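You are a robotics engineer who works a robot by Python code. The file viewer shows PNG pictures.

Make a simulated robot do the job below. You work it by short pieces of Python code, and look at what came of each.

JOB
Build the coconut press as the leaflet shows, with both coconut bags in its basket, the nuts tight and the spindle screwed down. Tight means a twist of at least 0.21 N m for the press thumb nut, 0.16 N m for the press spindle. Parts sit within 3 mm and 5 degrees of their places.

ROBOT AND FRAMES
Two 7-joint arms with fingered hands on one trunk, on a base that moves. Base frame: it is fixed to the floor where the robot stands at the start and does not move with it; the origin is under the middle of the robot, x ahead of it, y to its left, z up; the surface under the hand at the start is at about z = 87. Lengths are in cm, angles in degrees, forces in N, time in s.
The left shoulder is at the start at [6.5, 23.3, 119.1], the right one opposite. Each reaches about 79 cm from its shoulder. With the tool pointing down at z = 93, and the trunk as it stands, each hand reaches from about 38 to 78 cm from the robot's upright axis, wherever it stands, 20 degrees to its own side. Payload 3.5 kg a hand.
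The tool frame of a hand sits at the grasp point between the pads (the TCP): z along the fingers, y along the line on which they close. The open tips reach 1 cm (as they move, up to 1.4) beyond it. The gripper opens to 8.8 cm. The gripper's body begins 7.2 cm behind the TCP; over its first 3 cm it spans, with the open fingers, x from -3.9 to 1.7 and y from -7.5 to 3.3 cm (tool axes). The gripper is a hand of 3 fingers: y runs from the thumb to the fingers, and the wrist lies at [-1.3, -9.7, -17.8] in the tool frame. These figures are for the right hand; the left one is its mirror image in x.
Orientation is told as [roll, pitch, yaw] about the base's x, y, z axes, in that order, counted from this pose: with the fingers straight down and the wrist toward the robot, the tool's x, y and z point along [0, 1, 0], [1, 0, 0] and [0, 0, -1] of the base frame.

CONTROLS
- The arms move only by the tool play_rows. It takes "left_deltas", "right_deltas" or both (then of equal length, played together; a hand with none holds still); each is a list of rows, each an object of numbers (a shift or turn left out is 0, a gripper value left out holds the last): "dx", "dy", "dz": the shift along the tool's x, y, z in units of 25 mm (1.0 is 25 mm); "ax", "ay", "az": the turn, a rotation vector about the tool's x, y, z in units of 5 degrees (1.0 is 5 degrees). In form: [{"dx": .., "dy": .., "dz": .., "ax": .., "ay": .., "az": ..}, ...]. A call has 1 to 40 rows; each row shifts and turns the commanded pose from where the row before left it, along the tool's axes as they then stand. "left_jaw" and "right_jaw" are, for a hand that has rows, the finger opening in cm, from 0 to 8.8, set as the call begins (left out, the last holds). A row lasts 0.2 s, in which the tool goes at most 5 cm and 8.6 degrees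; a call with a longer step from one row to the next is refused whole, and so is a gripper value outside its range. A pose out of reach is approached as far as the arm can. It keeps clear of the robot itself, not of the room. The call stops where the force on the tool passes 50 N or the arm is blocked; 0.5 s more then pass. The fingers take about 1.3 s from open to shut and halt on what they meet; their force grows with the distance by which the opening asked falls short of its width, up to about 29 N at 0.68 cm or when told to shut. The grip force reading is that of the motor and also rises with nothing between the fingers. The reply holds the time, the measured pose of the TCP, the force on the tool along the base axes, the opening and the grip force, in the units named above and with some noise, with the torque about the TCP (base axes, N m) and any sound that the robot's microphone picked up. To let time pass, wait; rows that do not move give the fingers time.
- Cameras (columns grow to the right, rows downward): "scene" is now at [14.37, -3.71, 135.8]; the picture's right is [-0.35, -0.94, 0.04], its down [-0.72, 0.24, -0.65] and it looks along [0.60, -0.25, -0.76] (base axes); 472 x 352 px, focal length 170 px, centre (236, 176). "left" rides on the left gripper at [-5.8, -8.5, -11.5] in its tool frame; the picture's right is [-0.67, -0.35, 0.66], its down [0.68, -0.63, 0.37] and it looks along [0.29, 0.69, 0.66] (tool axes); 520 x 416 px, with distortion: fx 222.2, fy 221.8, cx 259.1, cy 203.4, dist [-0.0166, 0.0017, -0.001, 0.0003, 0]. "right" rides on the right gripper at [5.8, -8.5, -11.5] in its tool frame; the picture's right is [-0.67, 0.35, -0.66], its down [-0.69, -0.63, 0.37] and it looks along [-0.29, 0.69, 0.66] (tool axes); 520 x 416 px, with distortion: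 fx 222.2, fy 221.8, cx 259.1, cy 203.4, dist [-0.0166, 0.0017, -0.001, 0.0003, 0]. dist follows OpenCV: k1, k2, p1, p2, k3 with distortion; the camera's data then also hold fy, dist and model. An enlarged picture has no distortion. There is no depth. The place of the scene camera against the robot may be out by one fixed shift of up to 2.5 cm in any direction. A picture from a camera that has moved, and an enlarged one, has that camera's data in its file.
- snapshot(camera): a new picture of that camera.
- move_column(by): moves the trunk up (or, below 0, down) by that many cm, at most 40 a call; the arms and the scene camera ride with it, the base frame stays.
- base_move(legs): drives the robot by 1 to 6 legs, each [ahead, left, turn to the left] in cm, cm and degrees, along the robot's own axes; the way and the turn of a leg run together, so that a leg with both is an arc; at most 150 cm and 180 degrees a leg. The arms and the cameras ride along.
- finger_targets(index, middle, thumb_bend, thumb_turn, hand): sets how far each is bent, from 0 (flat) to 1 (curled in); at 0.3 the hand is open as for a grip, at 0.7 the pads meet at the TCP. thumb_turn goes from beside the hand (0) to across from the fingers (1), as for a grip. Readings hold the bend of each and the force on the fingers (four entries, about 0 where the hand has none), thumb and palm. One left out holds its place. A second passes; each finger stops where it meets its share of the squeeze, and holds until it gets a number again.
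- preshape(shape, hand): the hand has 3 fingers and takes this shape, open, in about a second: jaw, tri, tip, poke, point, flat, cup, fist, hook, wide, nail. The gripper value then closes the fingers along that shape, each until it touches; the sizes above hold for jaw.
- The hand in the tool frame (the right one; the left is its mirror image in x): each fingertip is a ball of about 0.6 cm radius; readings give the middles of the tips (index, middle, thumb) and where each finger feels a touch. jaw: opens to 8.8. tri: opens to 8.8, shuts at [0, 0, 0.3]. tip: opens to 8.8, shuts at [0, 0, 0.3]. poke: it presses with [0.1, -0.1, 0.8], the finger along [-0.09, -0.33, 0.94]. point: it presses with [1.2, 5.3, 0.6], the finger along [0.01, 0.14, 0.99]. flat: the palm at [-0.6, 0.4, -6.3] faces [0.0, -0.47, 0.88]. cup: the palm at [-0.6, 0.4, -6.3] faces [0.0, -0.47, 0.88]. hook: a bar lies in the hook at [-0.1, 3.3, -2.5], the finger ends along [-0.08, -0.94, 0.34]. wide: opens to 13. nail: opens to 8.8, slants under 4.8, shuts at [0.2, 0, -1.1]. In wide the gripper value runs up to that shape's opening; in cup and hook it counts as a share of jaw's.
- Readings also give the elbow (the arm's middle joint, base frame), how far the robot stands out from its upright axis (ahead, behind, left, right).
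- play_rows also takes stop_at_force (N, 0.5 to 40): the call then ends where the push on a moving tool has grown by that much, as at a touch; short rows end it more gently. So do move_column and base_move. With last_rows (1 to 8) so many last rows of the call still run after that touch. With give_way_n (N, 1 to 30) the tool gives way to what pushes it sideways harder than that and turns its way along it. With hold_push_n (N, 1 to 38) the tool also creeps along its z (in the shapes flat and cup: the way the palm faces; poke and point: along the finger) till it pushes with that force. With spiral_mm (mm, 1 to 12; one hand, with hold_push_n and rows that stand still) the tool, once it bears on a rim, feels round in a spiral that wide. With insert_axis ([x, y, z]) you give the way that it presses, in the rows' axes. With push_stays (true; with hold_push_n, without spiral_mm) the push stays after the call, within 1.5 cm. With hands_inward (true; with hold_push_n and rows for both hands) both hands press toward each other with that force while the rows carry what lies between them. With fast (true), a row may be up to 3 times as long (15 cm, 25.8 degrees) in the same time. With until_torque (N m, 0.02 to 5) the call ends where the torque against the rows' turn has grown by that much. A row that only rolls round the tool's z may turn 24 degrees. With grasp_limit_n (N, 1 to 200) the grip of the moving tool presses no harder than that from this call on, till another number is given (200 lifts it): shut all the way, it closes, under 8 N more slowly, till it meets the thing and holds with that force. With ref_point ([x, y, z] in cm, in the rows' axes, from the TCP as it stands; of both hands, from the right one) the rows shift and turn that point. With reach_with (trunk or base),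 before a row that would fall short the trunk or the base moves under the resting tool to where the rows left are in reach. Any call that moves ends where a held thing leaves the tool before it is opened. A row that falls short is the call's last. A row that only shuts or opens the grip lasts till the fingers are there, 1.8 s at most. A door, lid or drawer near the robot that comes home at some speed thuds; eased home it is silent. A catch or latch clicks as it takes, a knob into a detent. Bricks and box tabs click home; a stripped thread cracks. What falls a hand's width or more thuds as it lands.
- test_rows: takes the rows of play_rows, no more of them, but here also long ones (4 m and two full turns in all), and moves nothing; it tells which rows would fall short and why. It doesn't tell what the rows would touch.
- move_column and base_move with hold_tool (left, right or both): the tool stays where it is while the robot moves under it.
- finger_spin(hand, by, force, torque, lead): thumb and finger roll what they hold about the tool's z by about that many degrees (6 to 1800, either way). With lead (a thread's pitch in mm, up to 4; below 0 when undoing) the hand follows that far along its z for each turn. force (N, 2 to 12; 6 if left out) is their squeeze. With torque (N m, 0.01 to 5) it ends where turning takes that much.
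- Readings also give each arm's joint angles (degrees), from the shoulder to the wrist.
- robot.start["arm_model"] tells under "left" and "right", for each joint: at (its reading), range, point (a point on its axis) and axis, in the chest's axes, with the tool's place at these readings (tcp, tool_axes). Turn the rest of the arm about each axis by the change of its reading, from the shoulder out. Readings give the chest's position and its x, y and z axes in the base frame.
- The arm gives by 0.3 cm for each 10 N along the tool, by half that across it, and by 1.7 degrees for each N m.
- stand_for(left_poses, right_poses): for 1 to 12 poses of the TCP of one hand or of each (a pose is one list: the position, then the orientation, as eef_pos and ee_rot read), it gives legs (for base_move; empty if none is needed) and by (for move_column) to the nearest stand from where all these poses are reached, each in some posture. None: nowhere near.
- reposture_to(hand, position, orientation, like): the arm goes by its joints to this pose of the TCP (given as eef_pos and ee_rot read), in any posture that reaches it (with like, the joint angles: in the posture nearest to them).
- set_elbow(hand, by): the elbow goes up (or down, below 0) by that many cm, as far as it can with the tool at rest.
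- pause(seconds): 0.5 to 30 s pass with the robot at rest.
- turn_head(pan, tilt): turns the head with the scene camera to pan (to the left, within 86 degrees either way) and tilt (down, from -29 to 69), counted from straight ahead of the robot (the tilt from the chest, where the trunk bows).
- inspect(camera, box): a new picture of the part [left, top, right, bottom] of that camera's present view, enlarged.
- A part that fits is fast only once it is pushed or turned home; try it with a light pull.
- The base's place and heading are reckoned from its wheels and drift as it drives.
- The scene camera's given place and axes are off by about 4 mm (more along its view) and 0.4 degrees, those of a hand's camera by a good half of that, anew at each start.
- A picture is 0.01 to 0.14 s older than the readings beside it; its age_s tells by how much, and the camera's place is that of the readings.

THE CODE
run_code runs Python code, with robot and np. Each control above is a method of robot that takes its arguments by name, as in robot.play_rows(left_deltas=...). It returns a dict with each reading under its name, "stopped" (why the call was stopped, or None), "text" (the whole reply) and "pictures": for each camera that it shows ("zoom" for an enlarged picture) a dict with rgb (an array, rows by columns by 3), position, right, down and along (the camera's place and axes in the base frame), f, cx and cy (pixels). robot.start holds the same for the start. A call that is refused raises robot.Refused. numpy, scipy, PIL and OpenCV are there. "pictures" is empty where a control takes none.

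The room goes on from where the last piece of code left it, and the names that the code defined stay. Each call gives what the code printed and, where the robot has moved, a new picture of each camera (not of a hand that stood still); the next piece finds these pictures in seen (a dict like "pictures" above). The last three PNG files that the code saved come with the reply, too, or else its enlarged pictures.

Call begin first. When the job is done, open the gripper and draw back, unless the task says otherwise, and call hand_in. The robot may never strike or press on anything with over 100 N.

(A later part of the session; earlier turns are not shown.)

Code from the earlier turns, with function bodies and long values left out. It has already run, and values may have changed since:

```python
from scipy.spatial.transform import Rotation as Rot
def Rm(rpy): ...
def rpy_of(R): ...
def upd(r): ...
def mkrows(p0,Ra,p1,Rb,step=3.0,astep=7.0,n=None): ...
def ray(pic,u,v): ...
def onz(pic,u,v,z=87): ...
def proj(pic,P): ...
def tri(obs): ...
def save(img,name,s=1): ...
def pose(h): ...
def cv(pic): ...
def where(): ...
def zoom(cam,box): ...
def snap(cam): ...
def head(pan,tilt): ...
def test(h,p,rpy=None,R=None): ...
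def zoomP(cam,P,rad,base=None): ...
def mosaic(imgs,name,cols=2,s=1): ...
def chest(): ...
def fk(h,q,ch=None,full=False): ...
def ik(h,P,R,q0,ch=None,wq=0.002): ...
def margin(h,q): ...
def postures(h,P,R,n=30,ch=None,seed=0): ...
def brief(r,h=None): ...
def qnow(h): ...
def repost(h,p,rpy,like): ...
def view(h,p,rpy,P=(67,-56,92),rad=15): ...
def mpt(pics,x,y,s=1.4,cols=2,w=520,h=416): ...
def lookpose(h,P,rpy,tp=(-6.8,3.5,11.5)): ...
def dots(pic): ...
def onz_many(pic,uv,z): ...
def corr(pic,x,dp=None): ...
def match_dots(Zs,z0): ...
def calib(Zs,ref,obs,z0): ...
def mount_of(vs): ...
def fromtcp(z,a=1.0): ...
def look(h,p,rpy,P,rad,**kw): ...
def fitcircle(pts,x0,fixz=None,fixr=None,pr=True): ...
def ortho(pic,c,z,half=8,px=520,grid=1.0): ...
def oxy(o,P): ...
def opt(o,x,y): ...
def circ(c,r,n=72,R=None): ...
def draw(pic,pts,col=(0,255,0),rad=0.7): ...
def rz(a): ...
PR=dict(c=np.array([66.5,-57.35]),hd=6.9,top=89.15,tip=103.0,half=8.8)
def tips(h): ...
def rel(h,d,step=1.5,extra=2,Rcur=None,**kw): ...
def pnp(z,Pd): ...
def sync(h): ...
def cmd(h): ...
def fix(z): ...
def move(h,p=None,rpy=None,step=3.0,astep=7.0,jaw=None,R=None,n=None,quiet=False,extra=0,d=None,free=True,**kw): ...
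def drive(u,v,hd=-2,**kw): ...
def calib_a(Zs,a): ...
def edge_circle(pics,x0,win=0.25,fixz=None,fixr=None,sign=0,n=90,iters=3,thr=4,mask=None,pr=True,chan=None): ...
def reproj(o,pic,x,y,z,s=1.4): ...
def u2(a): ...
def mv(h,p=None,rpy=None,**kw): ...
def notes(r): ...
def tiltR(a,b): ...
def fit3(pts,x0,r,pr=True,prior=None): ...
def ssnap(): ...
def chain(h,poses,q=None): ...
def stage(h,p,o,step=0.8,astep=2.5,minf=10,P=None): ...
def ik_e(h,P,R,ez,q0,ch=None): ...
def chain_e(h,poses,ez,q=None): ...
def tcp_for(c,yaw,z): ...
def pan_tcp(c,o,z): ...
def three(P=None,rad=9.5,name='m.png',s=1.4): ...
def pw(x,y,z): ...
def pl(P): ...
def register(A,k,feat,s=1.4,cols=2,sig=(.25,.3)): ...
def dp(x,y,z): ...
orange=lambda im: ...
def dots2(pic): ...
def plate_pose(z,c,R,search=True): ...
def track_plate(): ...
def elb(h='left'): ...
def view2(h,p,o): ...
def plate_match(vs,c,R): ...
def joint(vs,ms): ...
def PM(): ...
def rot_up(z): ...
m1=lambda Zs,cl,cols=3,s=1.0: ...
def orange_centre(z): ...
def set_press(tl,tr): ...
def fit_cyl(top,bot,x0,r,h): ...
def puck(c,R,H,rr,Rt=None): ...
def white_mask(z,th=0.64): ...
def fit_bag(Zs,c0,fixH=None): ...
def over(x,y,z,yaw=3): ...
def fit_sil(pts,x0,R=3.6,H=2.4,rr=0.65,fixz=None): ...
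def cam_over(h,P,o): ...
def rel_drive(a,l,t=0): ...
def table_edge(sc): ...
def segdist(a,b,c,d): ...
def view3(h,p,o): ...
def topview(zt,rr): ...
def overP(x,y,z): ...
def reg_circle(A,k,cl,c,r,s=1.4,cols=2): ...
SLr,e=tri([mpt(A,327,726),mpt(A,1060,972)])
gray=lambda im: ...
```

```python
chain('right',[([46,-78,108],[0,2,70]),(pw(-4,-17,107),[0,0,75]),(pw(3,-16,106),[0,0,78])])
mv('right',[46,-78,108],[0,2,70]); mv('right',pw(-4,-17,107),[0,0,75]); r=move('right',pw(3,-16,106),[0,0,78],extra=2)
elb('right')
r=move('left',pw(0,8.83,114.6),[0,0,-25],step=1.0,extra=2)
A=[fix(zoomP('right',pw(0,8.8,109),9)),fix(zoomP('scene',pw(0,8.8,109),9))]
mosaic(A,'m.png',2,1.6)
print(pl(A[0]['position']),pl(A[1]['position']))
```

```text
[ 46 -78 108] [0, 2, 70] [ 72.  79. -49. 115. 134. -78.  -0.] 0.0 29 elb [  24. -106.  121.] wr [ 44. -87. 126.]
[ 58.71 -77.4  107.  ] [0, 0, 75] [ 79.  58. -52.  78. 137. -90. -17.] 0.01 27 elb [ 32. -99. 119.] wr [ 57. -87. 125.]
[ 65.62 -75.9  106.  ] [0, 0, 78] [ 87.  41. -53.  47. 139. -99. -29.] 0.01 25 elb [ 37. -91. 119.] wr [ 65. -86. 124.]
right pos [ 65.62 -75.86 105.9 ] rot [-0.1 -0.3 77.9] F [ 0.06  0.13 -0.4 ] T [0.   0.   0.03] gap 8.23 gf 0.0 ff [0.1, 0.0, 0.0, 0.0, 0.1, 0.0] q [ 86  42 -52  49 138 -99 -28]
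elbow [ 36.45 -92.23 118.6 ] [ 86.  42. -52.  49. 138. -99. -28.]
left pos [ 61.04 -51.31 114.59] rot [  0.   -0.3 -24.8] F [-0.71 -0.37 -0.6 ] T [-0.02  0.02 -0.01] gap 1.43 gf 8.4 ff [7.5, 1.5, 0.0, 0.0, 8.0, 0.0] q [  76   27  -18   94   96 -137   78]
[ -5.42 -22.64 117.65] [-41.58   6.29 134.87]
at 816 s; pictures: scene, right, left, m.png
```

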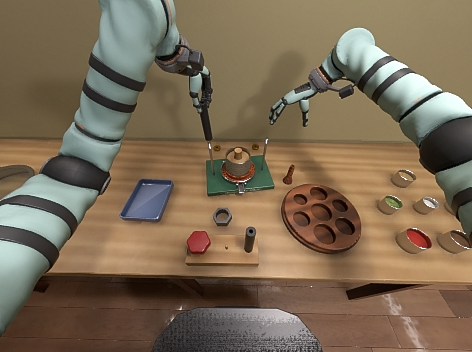

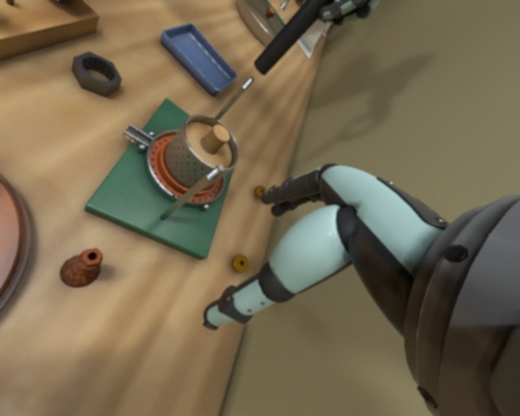

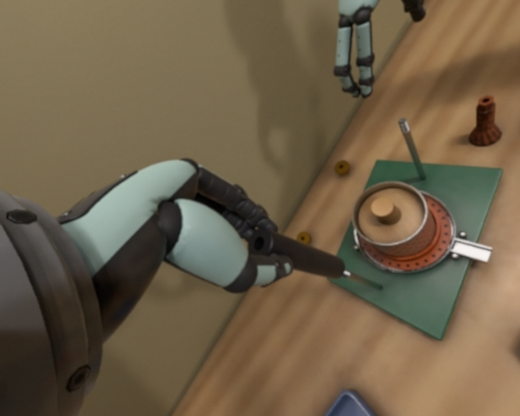

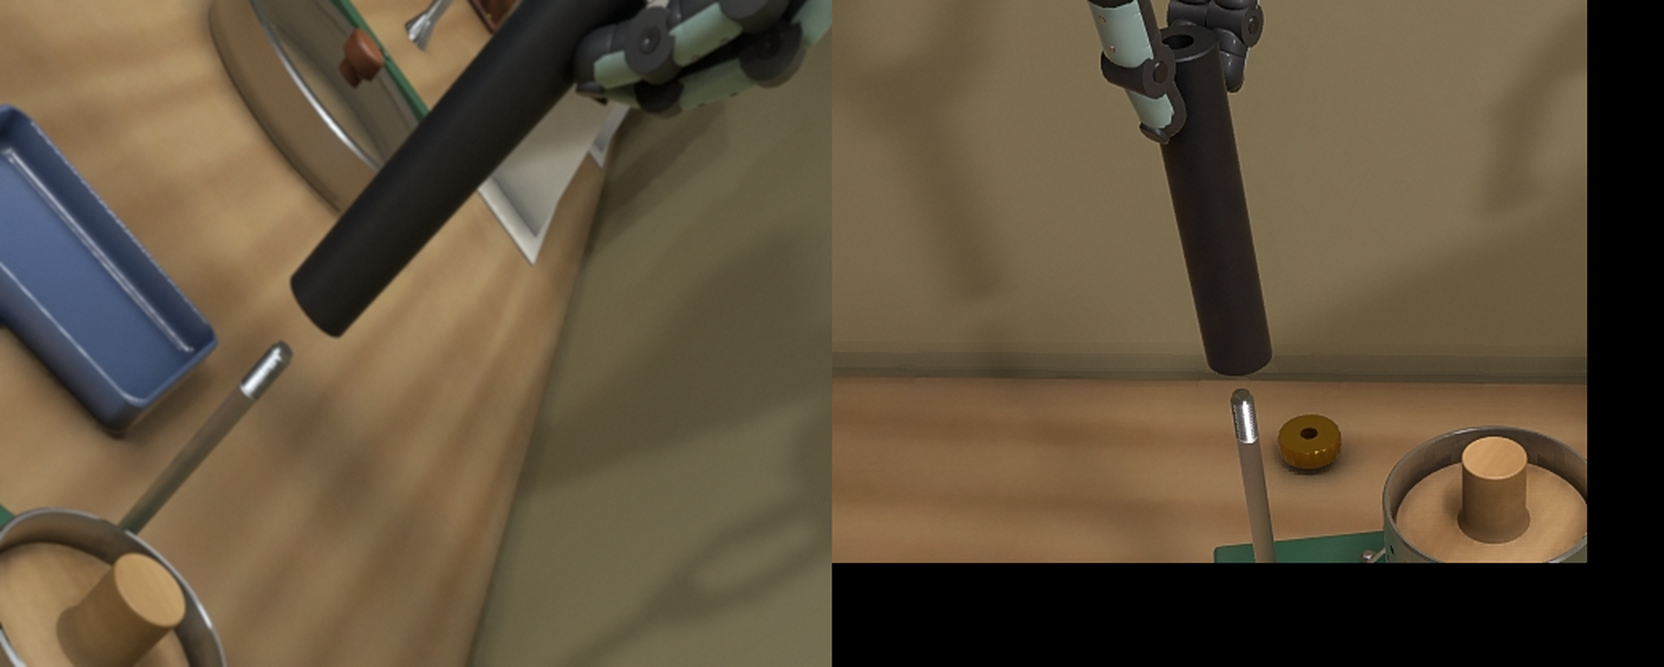

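```python
import cv2
from PIL import Image, ImageDraw
def side(z,P,hw=3.0,z0=None,z1=None,ppc=60,grid=True):
    """rectify onto vertical plane through P facing the camera; returns dict(rgb, e (rightward unit), P, ...)"""
    P=np.array(P,float); d=P-z['position']; d[2]=0; d/=np.linalg.norm(d); e=np.array([d[1],-d[0],0.])
    z0=P[2]-5 if z0 is None else z0; z1=P[2]+5 if z1 is None else z1
    a=np.arange(-hw,hw,1/ppc); zz=np.arange(z1,z0,-1/ppc)
    AA,ZZ=np.meshgrid(a,zz); Q=np.stack([P[0]+AA*e[0],P[1]+AA*e[1],ZZ],-1).reshape(-1,3)
    uv=proj(z,Q).reshape(len(zz),len(a),2).astype(np.float32)
    im=cv2.remap(np.ascontiguousarray(z['rgb']).astype(np.uint8),uv[...,0],uv[...,1],cv2.INTER_CUBIC)
    raw=im.copy()
    im=(255*(im/255.)**0.7).astype(np.uint8)
    if grid:
        I=Image.fromarray(im); D=ImageDraw.Draw(I)
        for k in range(int(np.ceil(z0)),int(z1)+1):
            y=(z1-k)*ppc; D.line([(0,y),(10,y)],fill=(255,255,0)); D.text((12,y-5),str(k),fill=(255,255,0))
        for y in range(0,im.shape[0],12): D.line([(hw*ppc,y),(hw*ppc,y+3)],fill=(0,255,0))
        im=np.array(I)
    return dict(rgb=im,raw=raw,e=e,P=P,hw=hw,z1=z1,ppc=ppc,d=d)
def edges(s,zc,c,r,dz=0.3,w=0.3):
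    """left/right edges of a vertical bar near lateral c, radius r at height zc"""
    ppc=s['ppc']; y=int((s['z1']-zc)*ppc); k=int(dz*ppc)
    row=s['raw'][y-k:y+k].astype(float).mean(0); g=np.linalg.norm(np.gradient(cv2.GaussianBlur(row[None],(0,0),1.2)[0],axis=0),axis=1)
    out=[]
    for x in (c-r,c+r):
        i0=int((x-w+s['hw'])*ppc); i1=int((x+w+s['hw'])*ppc); gg=g[i0:i1]; i=gg.argmax(); lo=max(0,i-4); hi=min(len(gg),i+5)
        ww=np.clip(gg[lo:hi]-0.5*gg[i],0,None); out.append((i0+(np.arange(lo,hi)*ww).sum()/ww.sum())/ppc-s['hw'])
    return np.array([(out[0]+out[1])/2,(out[1]-out[0])/2])
Ss=[side(a,pw(0,8.82,103.3),3,99,116,50) for a in A]
for s in Ss:
    print('e',rz(-PR['hd'])@s['e'])
    for zc,r in ((100.5,.4),(102.3,.4),(105.8,1.1),(108,1.1),(111,1.1)): print(zc,edges(s,zc,0,r,w=0.4))
mosaic(Ss,'m.png',2,1.0)
```

```text
e [ 0.99 -0.17  0.  ]
100.5 [-0.09  0.38]
102.3 [-0.14  0.15]
105.8 [-0.21  1.08]
108 [-0.19  1.08]
111 [-0.17  1.07]
e [ 0.06 -1.    0.  ]
100.5 [0.21 0.39]
102.3 [-0.    0.18]
105.8 [0.29 1.1 ]
108 [0.19 1.09]
111 [0.06 1.09]
at 816 s; pictures: m.png
```

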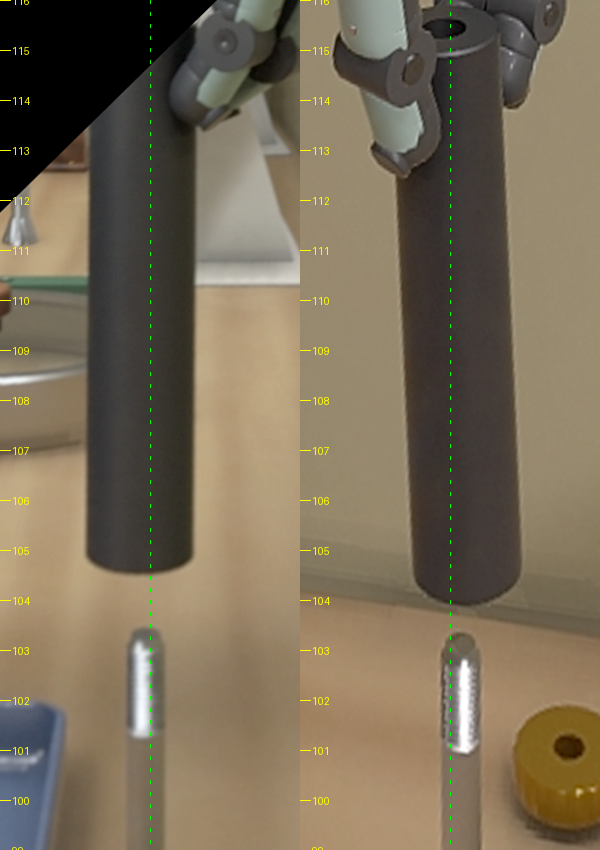

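```python
def adjust(h,pivot,rv,shift,**kw):
    p,R=cmd(h); Rp=rz(PR['hd']); dR=Rot.from_rotvec(Rp@np.radians(rv)).as_matrix()
    pn=pivot+dR@(p-pivot)+Rp@np.array(shift,float)
    kw.setdefault('extra',2); kw.setdefault('free',False); kw.setdefault('step',0.6); kw.setdefault('astep',2)
    return move(h,pn,R=dR@R,**kw)
def sl_meas(cams,P,zb,show=True):
    A=[fix(zoomP(c,P+[0,0,3.5],7)) for c in cams]
    Ss=[side(a,P,3,98,112,50) for a in A]; E=[];O=[];T=[]
    for s in Ss:
        e=rz(-PR['hd'])@s['e']
        rod=np.mean([edges(s,zc,0,.4,w=0.38) for zc in (99.3,100,100.6)],0)
        zs=np.array([zb+1,zb+2.5,zb+4,zb+5.5]); v=np.array([edges(s,zc,rod[0],1.09,w=0.5) for zc in zs])
        k,b=np.polyfit(zs-zb,v[:,0],1)
        print('e',e,'rod',rod,'sleeve',v[:,0],v[:,1],'off',round(b-rod[0],3),'slope deg',round(np.degrees(k),2))
        E.append(e[:2]);O.append(b-rod[0]);T.append(k)
    o=np.linalg.solve(E,O); t=np.degrees(np.linalg.solve(E,T)); print('offset',o,'top leans (x,y) deg',t)
    if show: mosaic(Ss,'m.png',2,1.0)
    return o,t
r=adjust('left',pw(0,8.82,104.8),[2.5,-0.45,0],[0.12,0.12,-0.6])
o,t=sl_meas(['right','scene'],pw(0,8.82,103.3),104.2)
```

```text
left pos [ 60.93 -51.64 114.11] rot [  2.1   0.8 -24.8] F [ 0.51 -1.09 -0.9 ] T [-0.02 -0.01 -0.01] gap 1.42 gf 8.5 ff [7.2, 2.0, 0.1, 0.0, 8.2, 0.0] q [  76   26  -20   93   95 -138   78]
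e [ 0.99 -0.17  0.  ] rod [-0.08  0.38] sleeve [-0.2  -0.17 -0.14 -0.11] [1.08 1.08 1.08 1.08] off -0.14 slope deg 1.19
e [ 0.06 -1.    0.  ] rod [0.22 0.39] sleeve [0.15 0.14 0.14 0.13] [1.09 1.09 1.09 1.09] off -0.066 slope deg -0.16
offset [-0.13  0.06] top leans (x,y) deg [1.25 0.23]
at 818 s; pictures: scene, left, m.png
```

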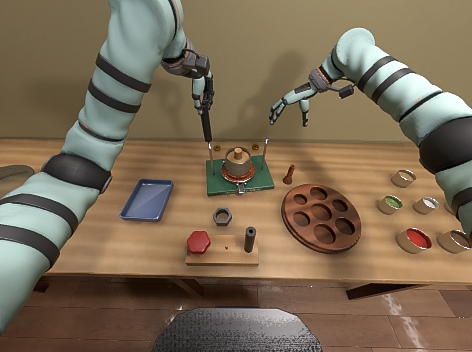

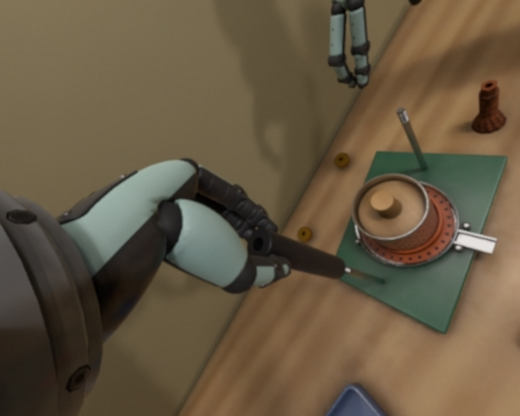

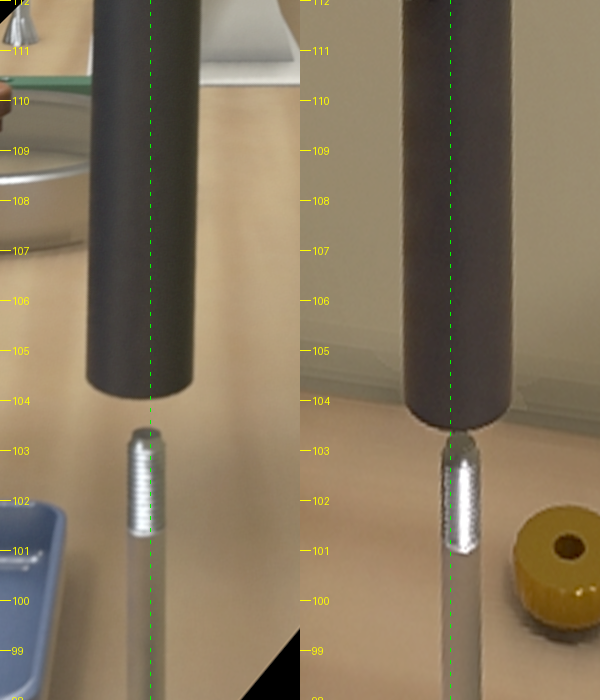

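```python
r=adjust('left',pw(0,8.82,104.4),[0.2,-1.0,0],[0.13,-0.06,-0.6])
o,t=sl_meas(['right','scene'],pw(0,8.82,103.3),103.8)
```

```text
left pos [ 61.   -51.8  113.26] rot [  2.7  -0.2 -24.8] F [-0.51  0.23 -0.1 ] T [-0.02  0.    0.02] gap 1.43 gf 7.8 ff [7.0, 1.9, 0.0, 0.1, 7.7, 0.1] q [  75   26  -20   94   93 -137   78]
e [ 0.99 -0.17  0.  ] rod [-0.09  0.38] sleeve [-0.05 -0.05 -0.06 -0.06] [1.08 1.08 1.08 1.08] off 0.044 slope deg -0.23
e [ 0.06 -1.    0.  ] rod [0.21 0.39] sleeve [0.27 0.28 0.29 0.3 ] [1.08 1.09 1.09 1.09] off 0.049 slope deg 0.32
offset [ 0.04 -0.05] top leans (x,y) deg [-0.29 -0.34]
at 819 s; pictures: scene, left, m.png
```

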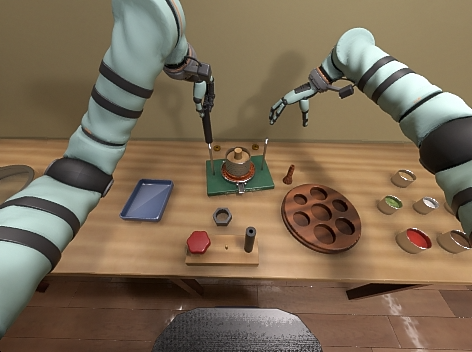

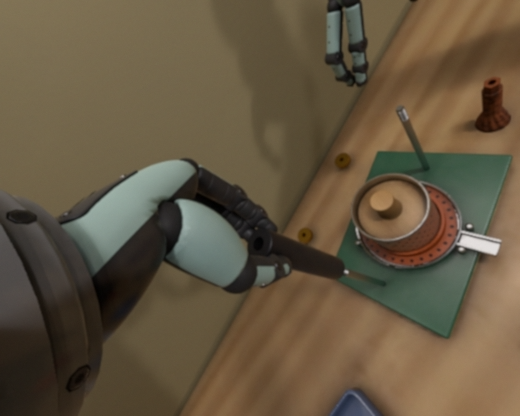

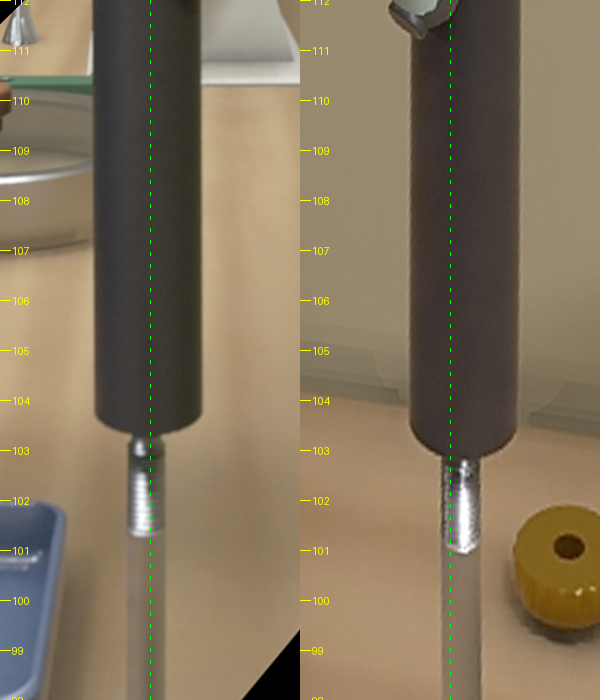

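```python
r=move('left',d=rz(PR['hd'])@np.array([-0.02,0.03,-2.0]),step=0.25,stop_at_force=3,extra=2,free=False)
print(tips('left'))
A=three(pw(0,8.8,105),9)
```

```text
left pos [ 60.83 -51.85 111.42] rot [  2.7  -0.2 -24.8] F [ 0.41  0.05 -0.5 ] T [ 0.01 -0.02  0.  ] gap 1.45 gf 8.1 ff [6.6, 2.3, 0.0, 0.0, 7.6, 0.0] q [  72   26  -20   96   90 -135   76]
[[ 61.66 -52.76 111.09]
 [ 62.14 -51.46 111.19]
 [ 59.35 -51.03 111.19]]
at 821 s; pictures: scene, left, m.png
```

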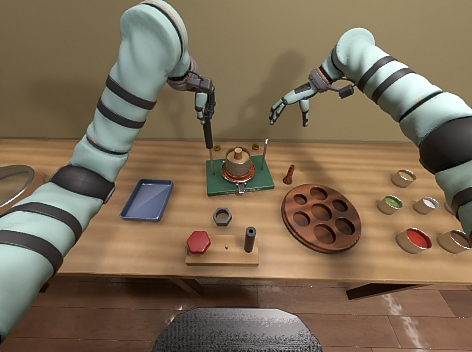

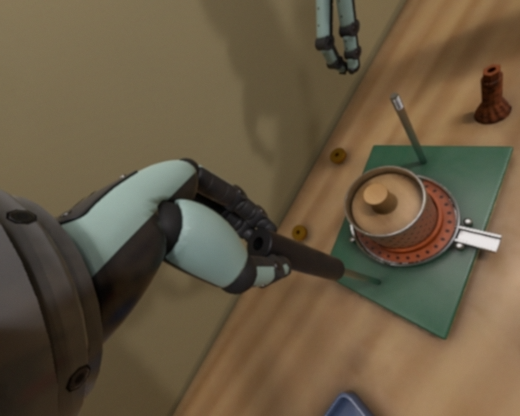

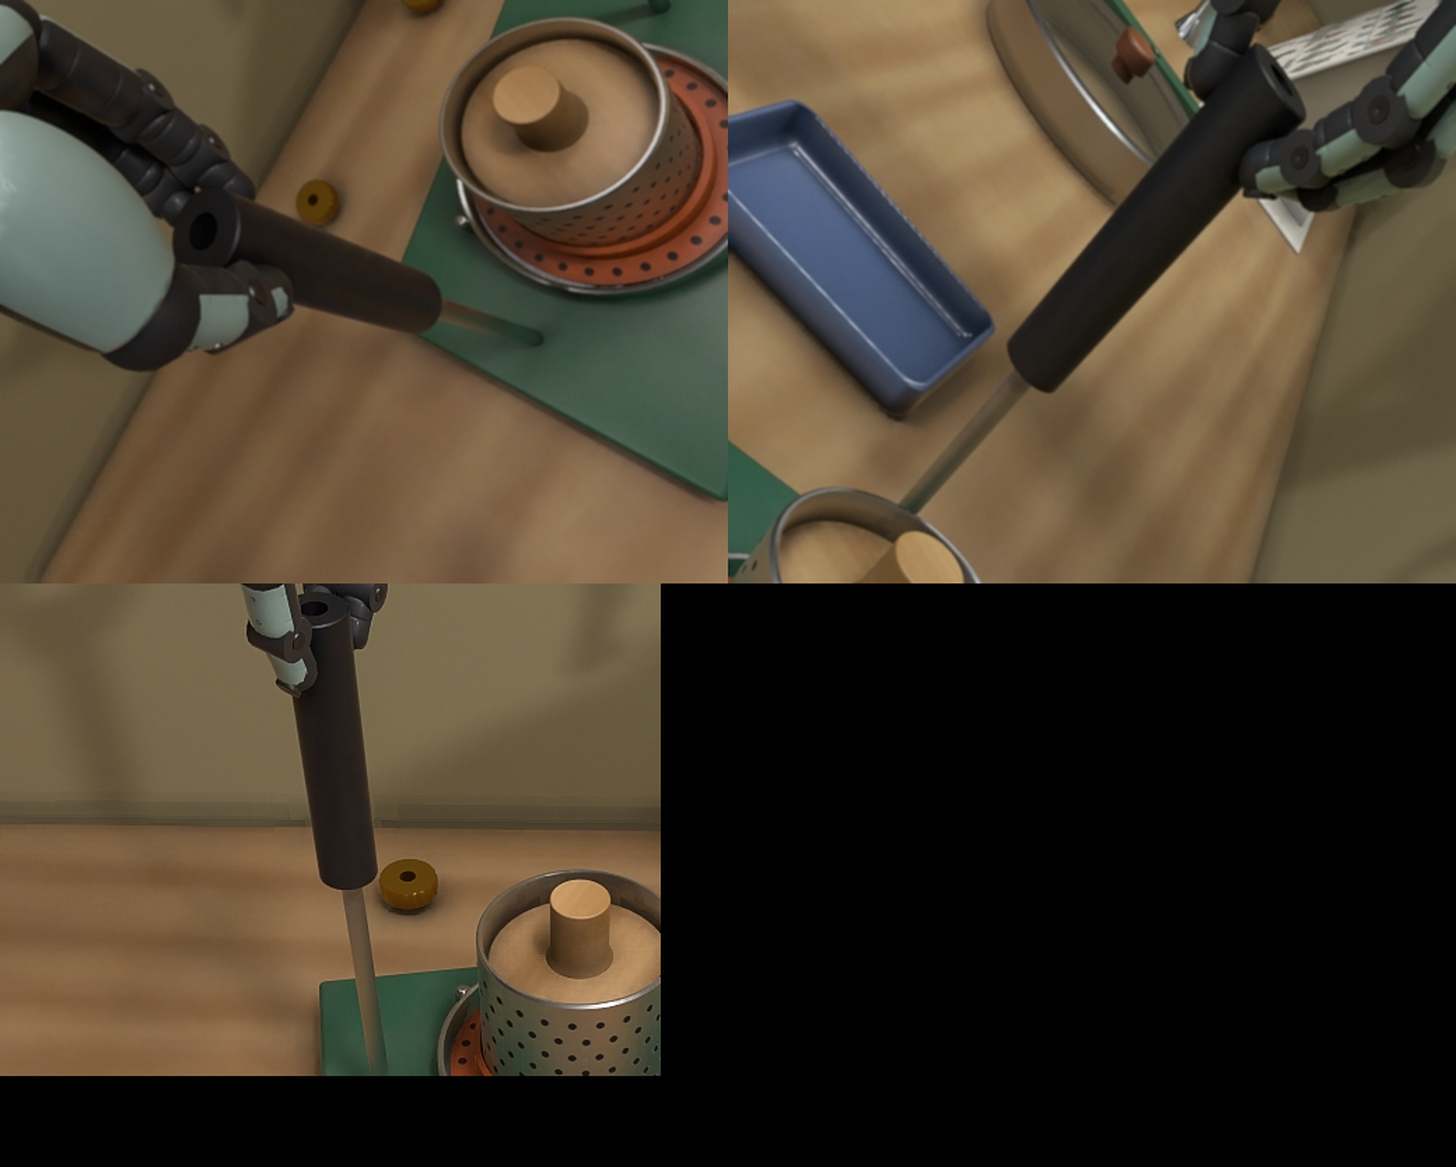

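```python
r=move('left',d=[0,0,-5],step=0.5,stop_at_force=4,extra=2,free=False)
if not r['stopped']:
    r=move('left',d=[0,0,-6],step=0.5,stop_at_force=4,extra=2,free=False)
A=three(pw(0,8.8,97),10)
```

```text
left pos [ 60.81 -51.79 106.48] rot [  2.7  -0.2 -24.8] F [-0.32 -0.01  0.2 ] T [ 0.   -0.01  0.02] gap 1.51 gf 8.6 ff [6.7, 2.1, 0.0, 0.0, 7.7, 0.1] q [  65   24  -21   98   81 -129   70]
left pos [ 60.74 -51.67 100.48] rot [  2.7  -0.2 -24.8] F [ 0.82  0.95 -0.2 ] T [ 0.02 -0.03  0.03] gap 1.52 gf 8.1 ff [6.5, 2.4, 0.0, 0.0, 7.5, 0.0] q [  57   22  -23   99   71 -120   64]
at 827 s; pictures: scene, left, m.png
```

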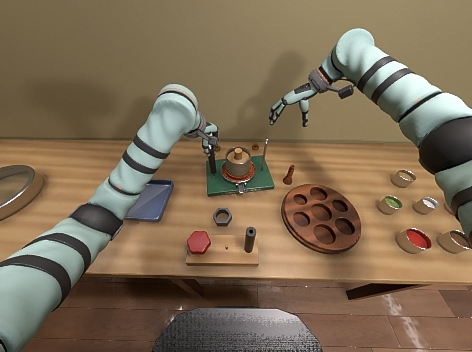

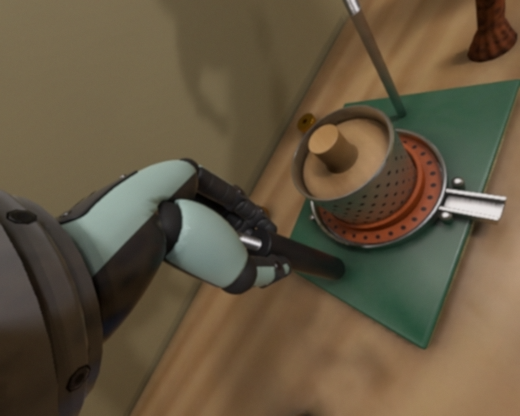

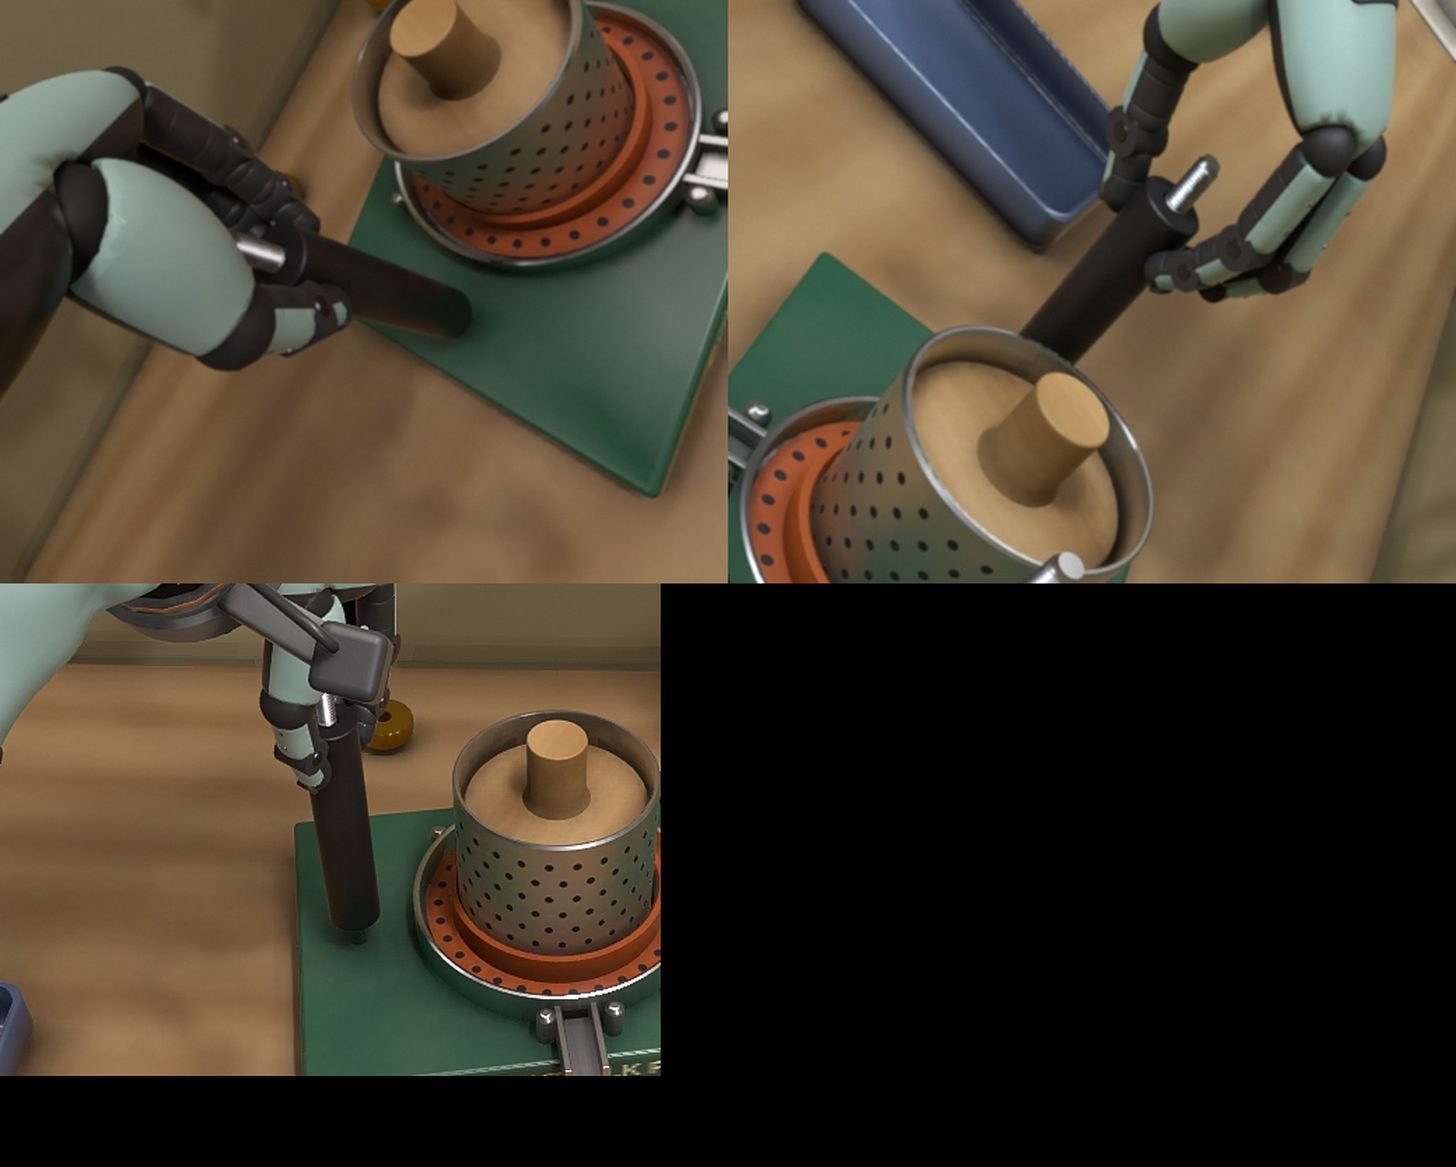

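```python
r=move('left',d=[0,0,-2.2],step=0.2,stop_at_force=3,extra=2,free=False)
print(tips('left'))
A=three(pw(0,8.8,96),10)
```

```text
left pos [ 60.82 -51.67  98.99] rot [  2.7  -0.1 -24.8] F [ 0.7   0.69 -0.7 ] T [ 0.   -0.03 -0.02] gap 1.28 gf 11.9 ff [7.6, 2.5, 0.0, 0.0, 10.9, 0.0] q [  55   22  -24   99   68 -117   62]
STOPPED stopped in row 11 (left hand): the force on the tool changed by as much as was asked; the commanded pose now l
[[ 61.46 -52.54  98.66]
 [ 62.1  -51.14  98.76]
 [ 59.3  -50.91  98.68]]
at 829 s; pictures: scene, left, m.png
```

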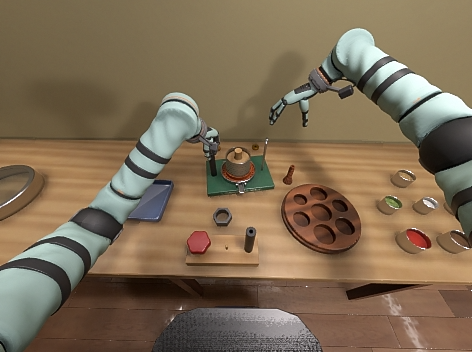

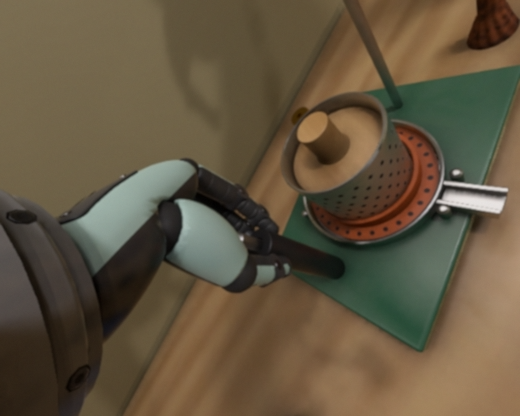

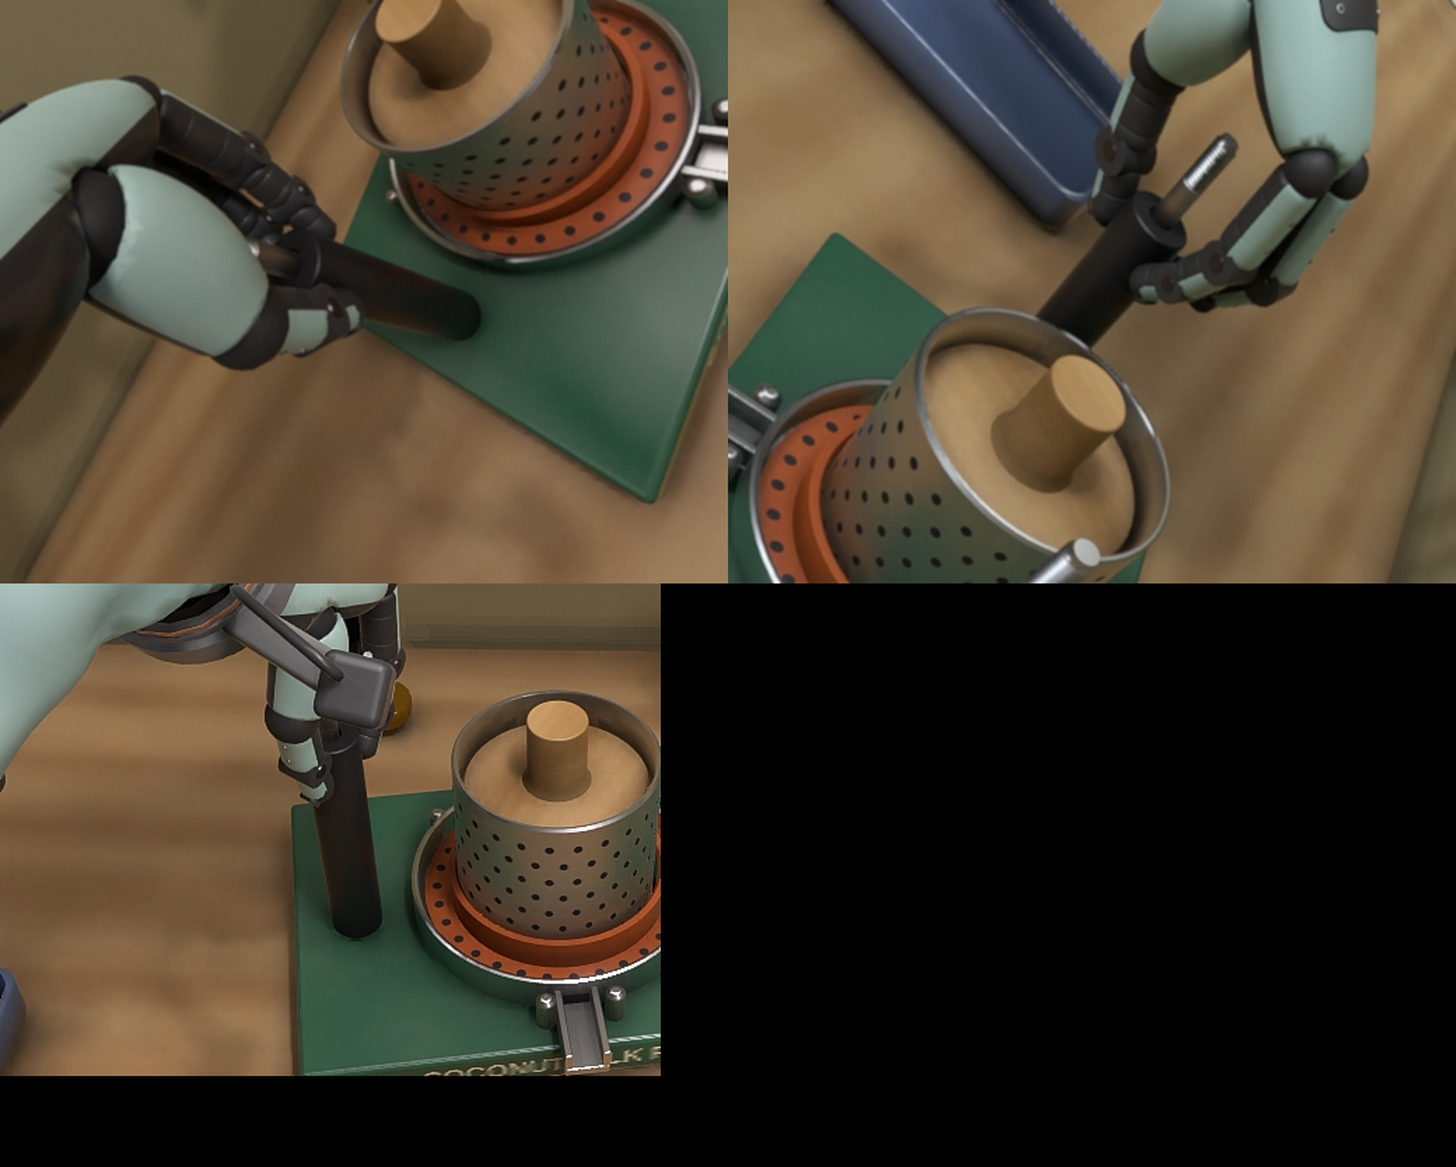

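```python
r=move('left',jaw=4.5,n=1,extra=4,free=False)
r=move('left',d=[0,0,8.5],step=1.0,stop_at_force=5,extra=1)
assert not r['stopped']
mv('left',pw(-5,15,110),[0,0,-40])
chain('right',[(pw(-6,-16,108),[0,0,75]),([44,-68,108],[0,0,70]),([34.3,-60.8,105],[0,0,68]),([34.3,-60.8,99.6],[0,0,68])])
chain('left',[([45,-45,108],[0,0,-55]),([38,-43,107],[0,0,-68])])
A=three(pw(0,8.8,96),10)
```

```text
left pos [ 60.91 -51.92  98.94] rot [  2.7  -0.2 -24.8] F [ 0.    0.85 -0.5 ] T [ 0.02 -0.   -0.05] gap 4.31 gf 0.0 ff [0.0, 0.0, 0.0, 0.0, 0.0, 0.0] q [  56   22  -24   99   68 -116   62]
left pos [ 60.89 -51.73 107.35] rot [  2.7  -0.2 -24.8] F [ 1.09 -0.34 -0.4 ] T [ 0.02 -0.02 -0.02] gap 4.31 gf 0.1 ff [0.0, 0.0, 0.0, 0.1, 0.0, 0.0] q [  66   24  -21   98   82 -130   72]
[ 56.64 -76.55 108.  ] [0, 0, 75] [ 79.  61. -51.  85. 137. -90. -12.] 0.0 27 elb [  31. -100.  119.] wr [ 55. -86. 126.]
[ 44 -68 108] [0, 0, 70] [ 78.  67. -50. 122. 121. -76.  20.] 0.01 22 elb [  29. -103.  120.] wr [ 42. -78. 126.]
[ 34.3 -60.8 105. ] [0, 0, 68] [ 81.  57. -56. 141. 101. -78.  55.] 0.01 3 elb [ 33. -99. 119.] wr [ 32. -70. 123.]
[ 34.3 -60.8  99.6] [0, 0, 68] [ 72.  54. -60. 142.  89. -77.  54.] 0.0 2 elb [ 32. -99. 114.] wr [ 32. -70. 117.]
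[ 45 -45 108] [0, 0, -55] [  51.   42.  -10.  130.  120. -131.   66.] 0.0 14 elb [ 35. -18. 104.] wr [ 40. -36. 126.]
[ 38 -43 107] [0, 0, -68] [  44.   46.   -3.  141.  132. -129.   60.] 0.0 3 elb [ 32. -15. 103.] wr [ 36. -34. 125.]
at 837 s; pictures: scene, left, m.png
```

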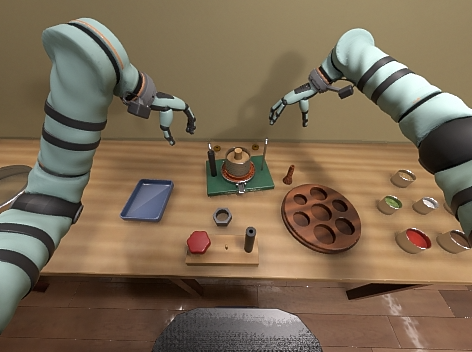

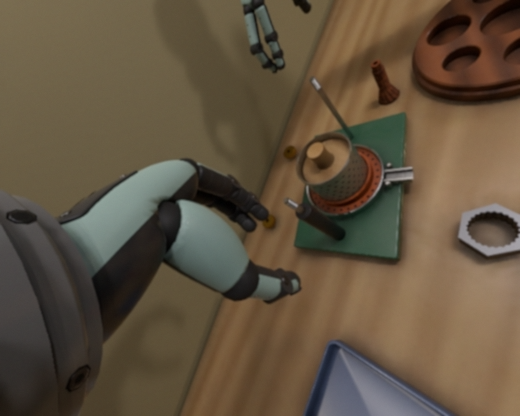

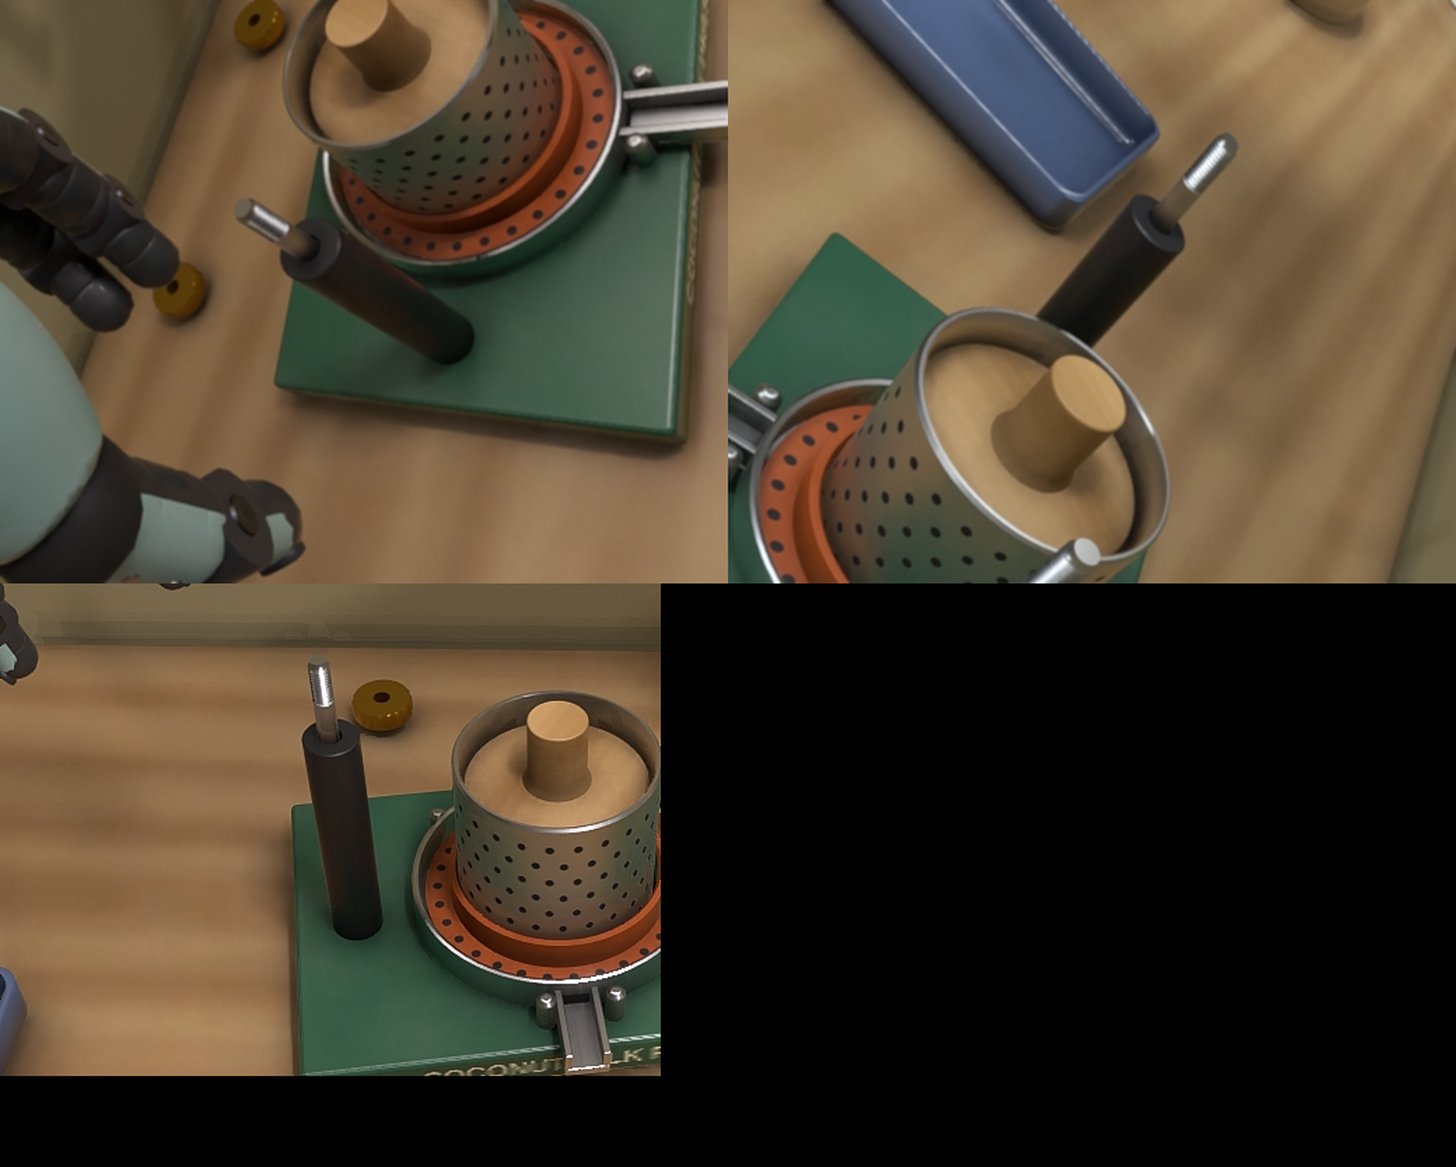

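```python
mv('right',pw(-6,-17,108),[0,0,75],jaw=4.2); mv('right',[44,-68,108],[0,0,72]); 
r=move('right',[36,-62,105.5],[0,0,72],step=2,extra=1)
assert not r['stopped']
r=move('right',[34.3,-60.7,103.5],[0,0,72],step=1,extra=2)
elb('right'); print(tips('right'))
A=three(np.array(SLr),6)
print(SLr)
```

```text
right pos [ 36.08 -61.98 105.47] rot [-0.2  0.  72.2] F [ 0.13  0.8  -1.  ] T [-0.01  0.01 -0.04] gap 4.13 gf 0.1 ff [0.0, 0.0, 0.0, 0.0, 0.0, 0.0] q [ 82  60 -57 138 106 -72  42]
right pos [ 34.32 -60.81 103.56] rot [-0.3  0.  72.2] F [0.56 0.21 0.2 ] T [0.02 0.02 0.  ] gap 4.13 gf 0.1 ff [0.0, 0.0, 0.0, 0.1, 0.0, 0.0] q [ 81  57 -60 141  99 -72  48]
elbow [ 32.29 -98.66 118.78] [ 81.  57. -60. 141.  99. -72.  48.]
[[ 34.65 -58.15 103.24]
 [ 36.05 -58.54 103.34]
 [ 33.46 -63.46 103.38]]
[ 34.24 -60.81 100.55]
at 843 s; pictures: scene, right, m.png
```

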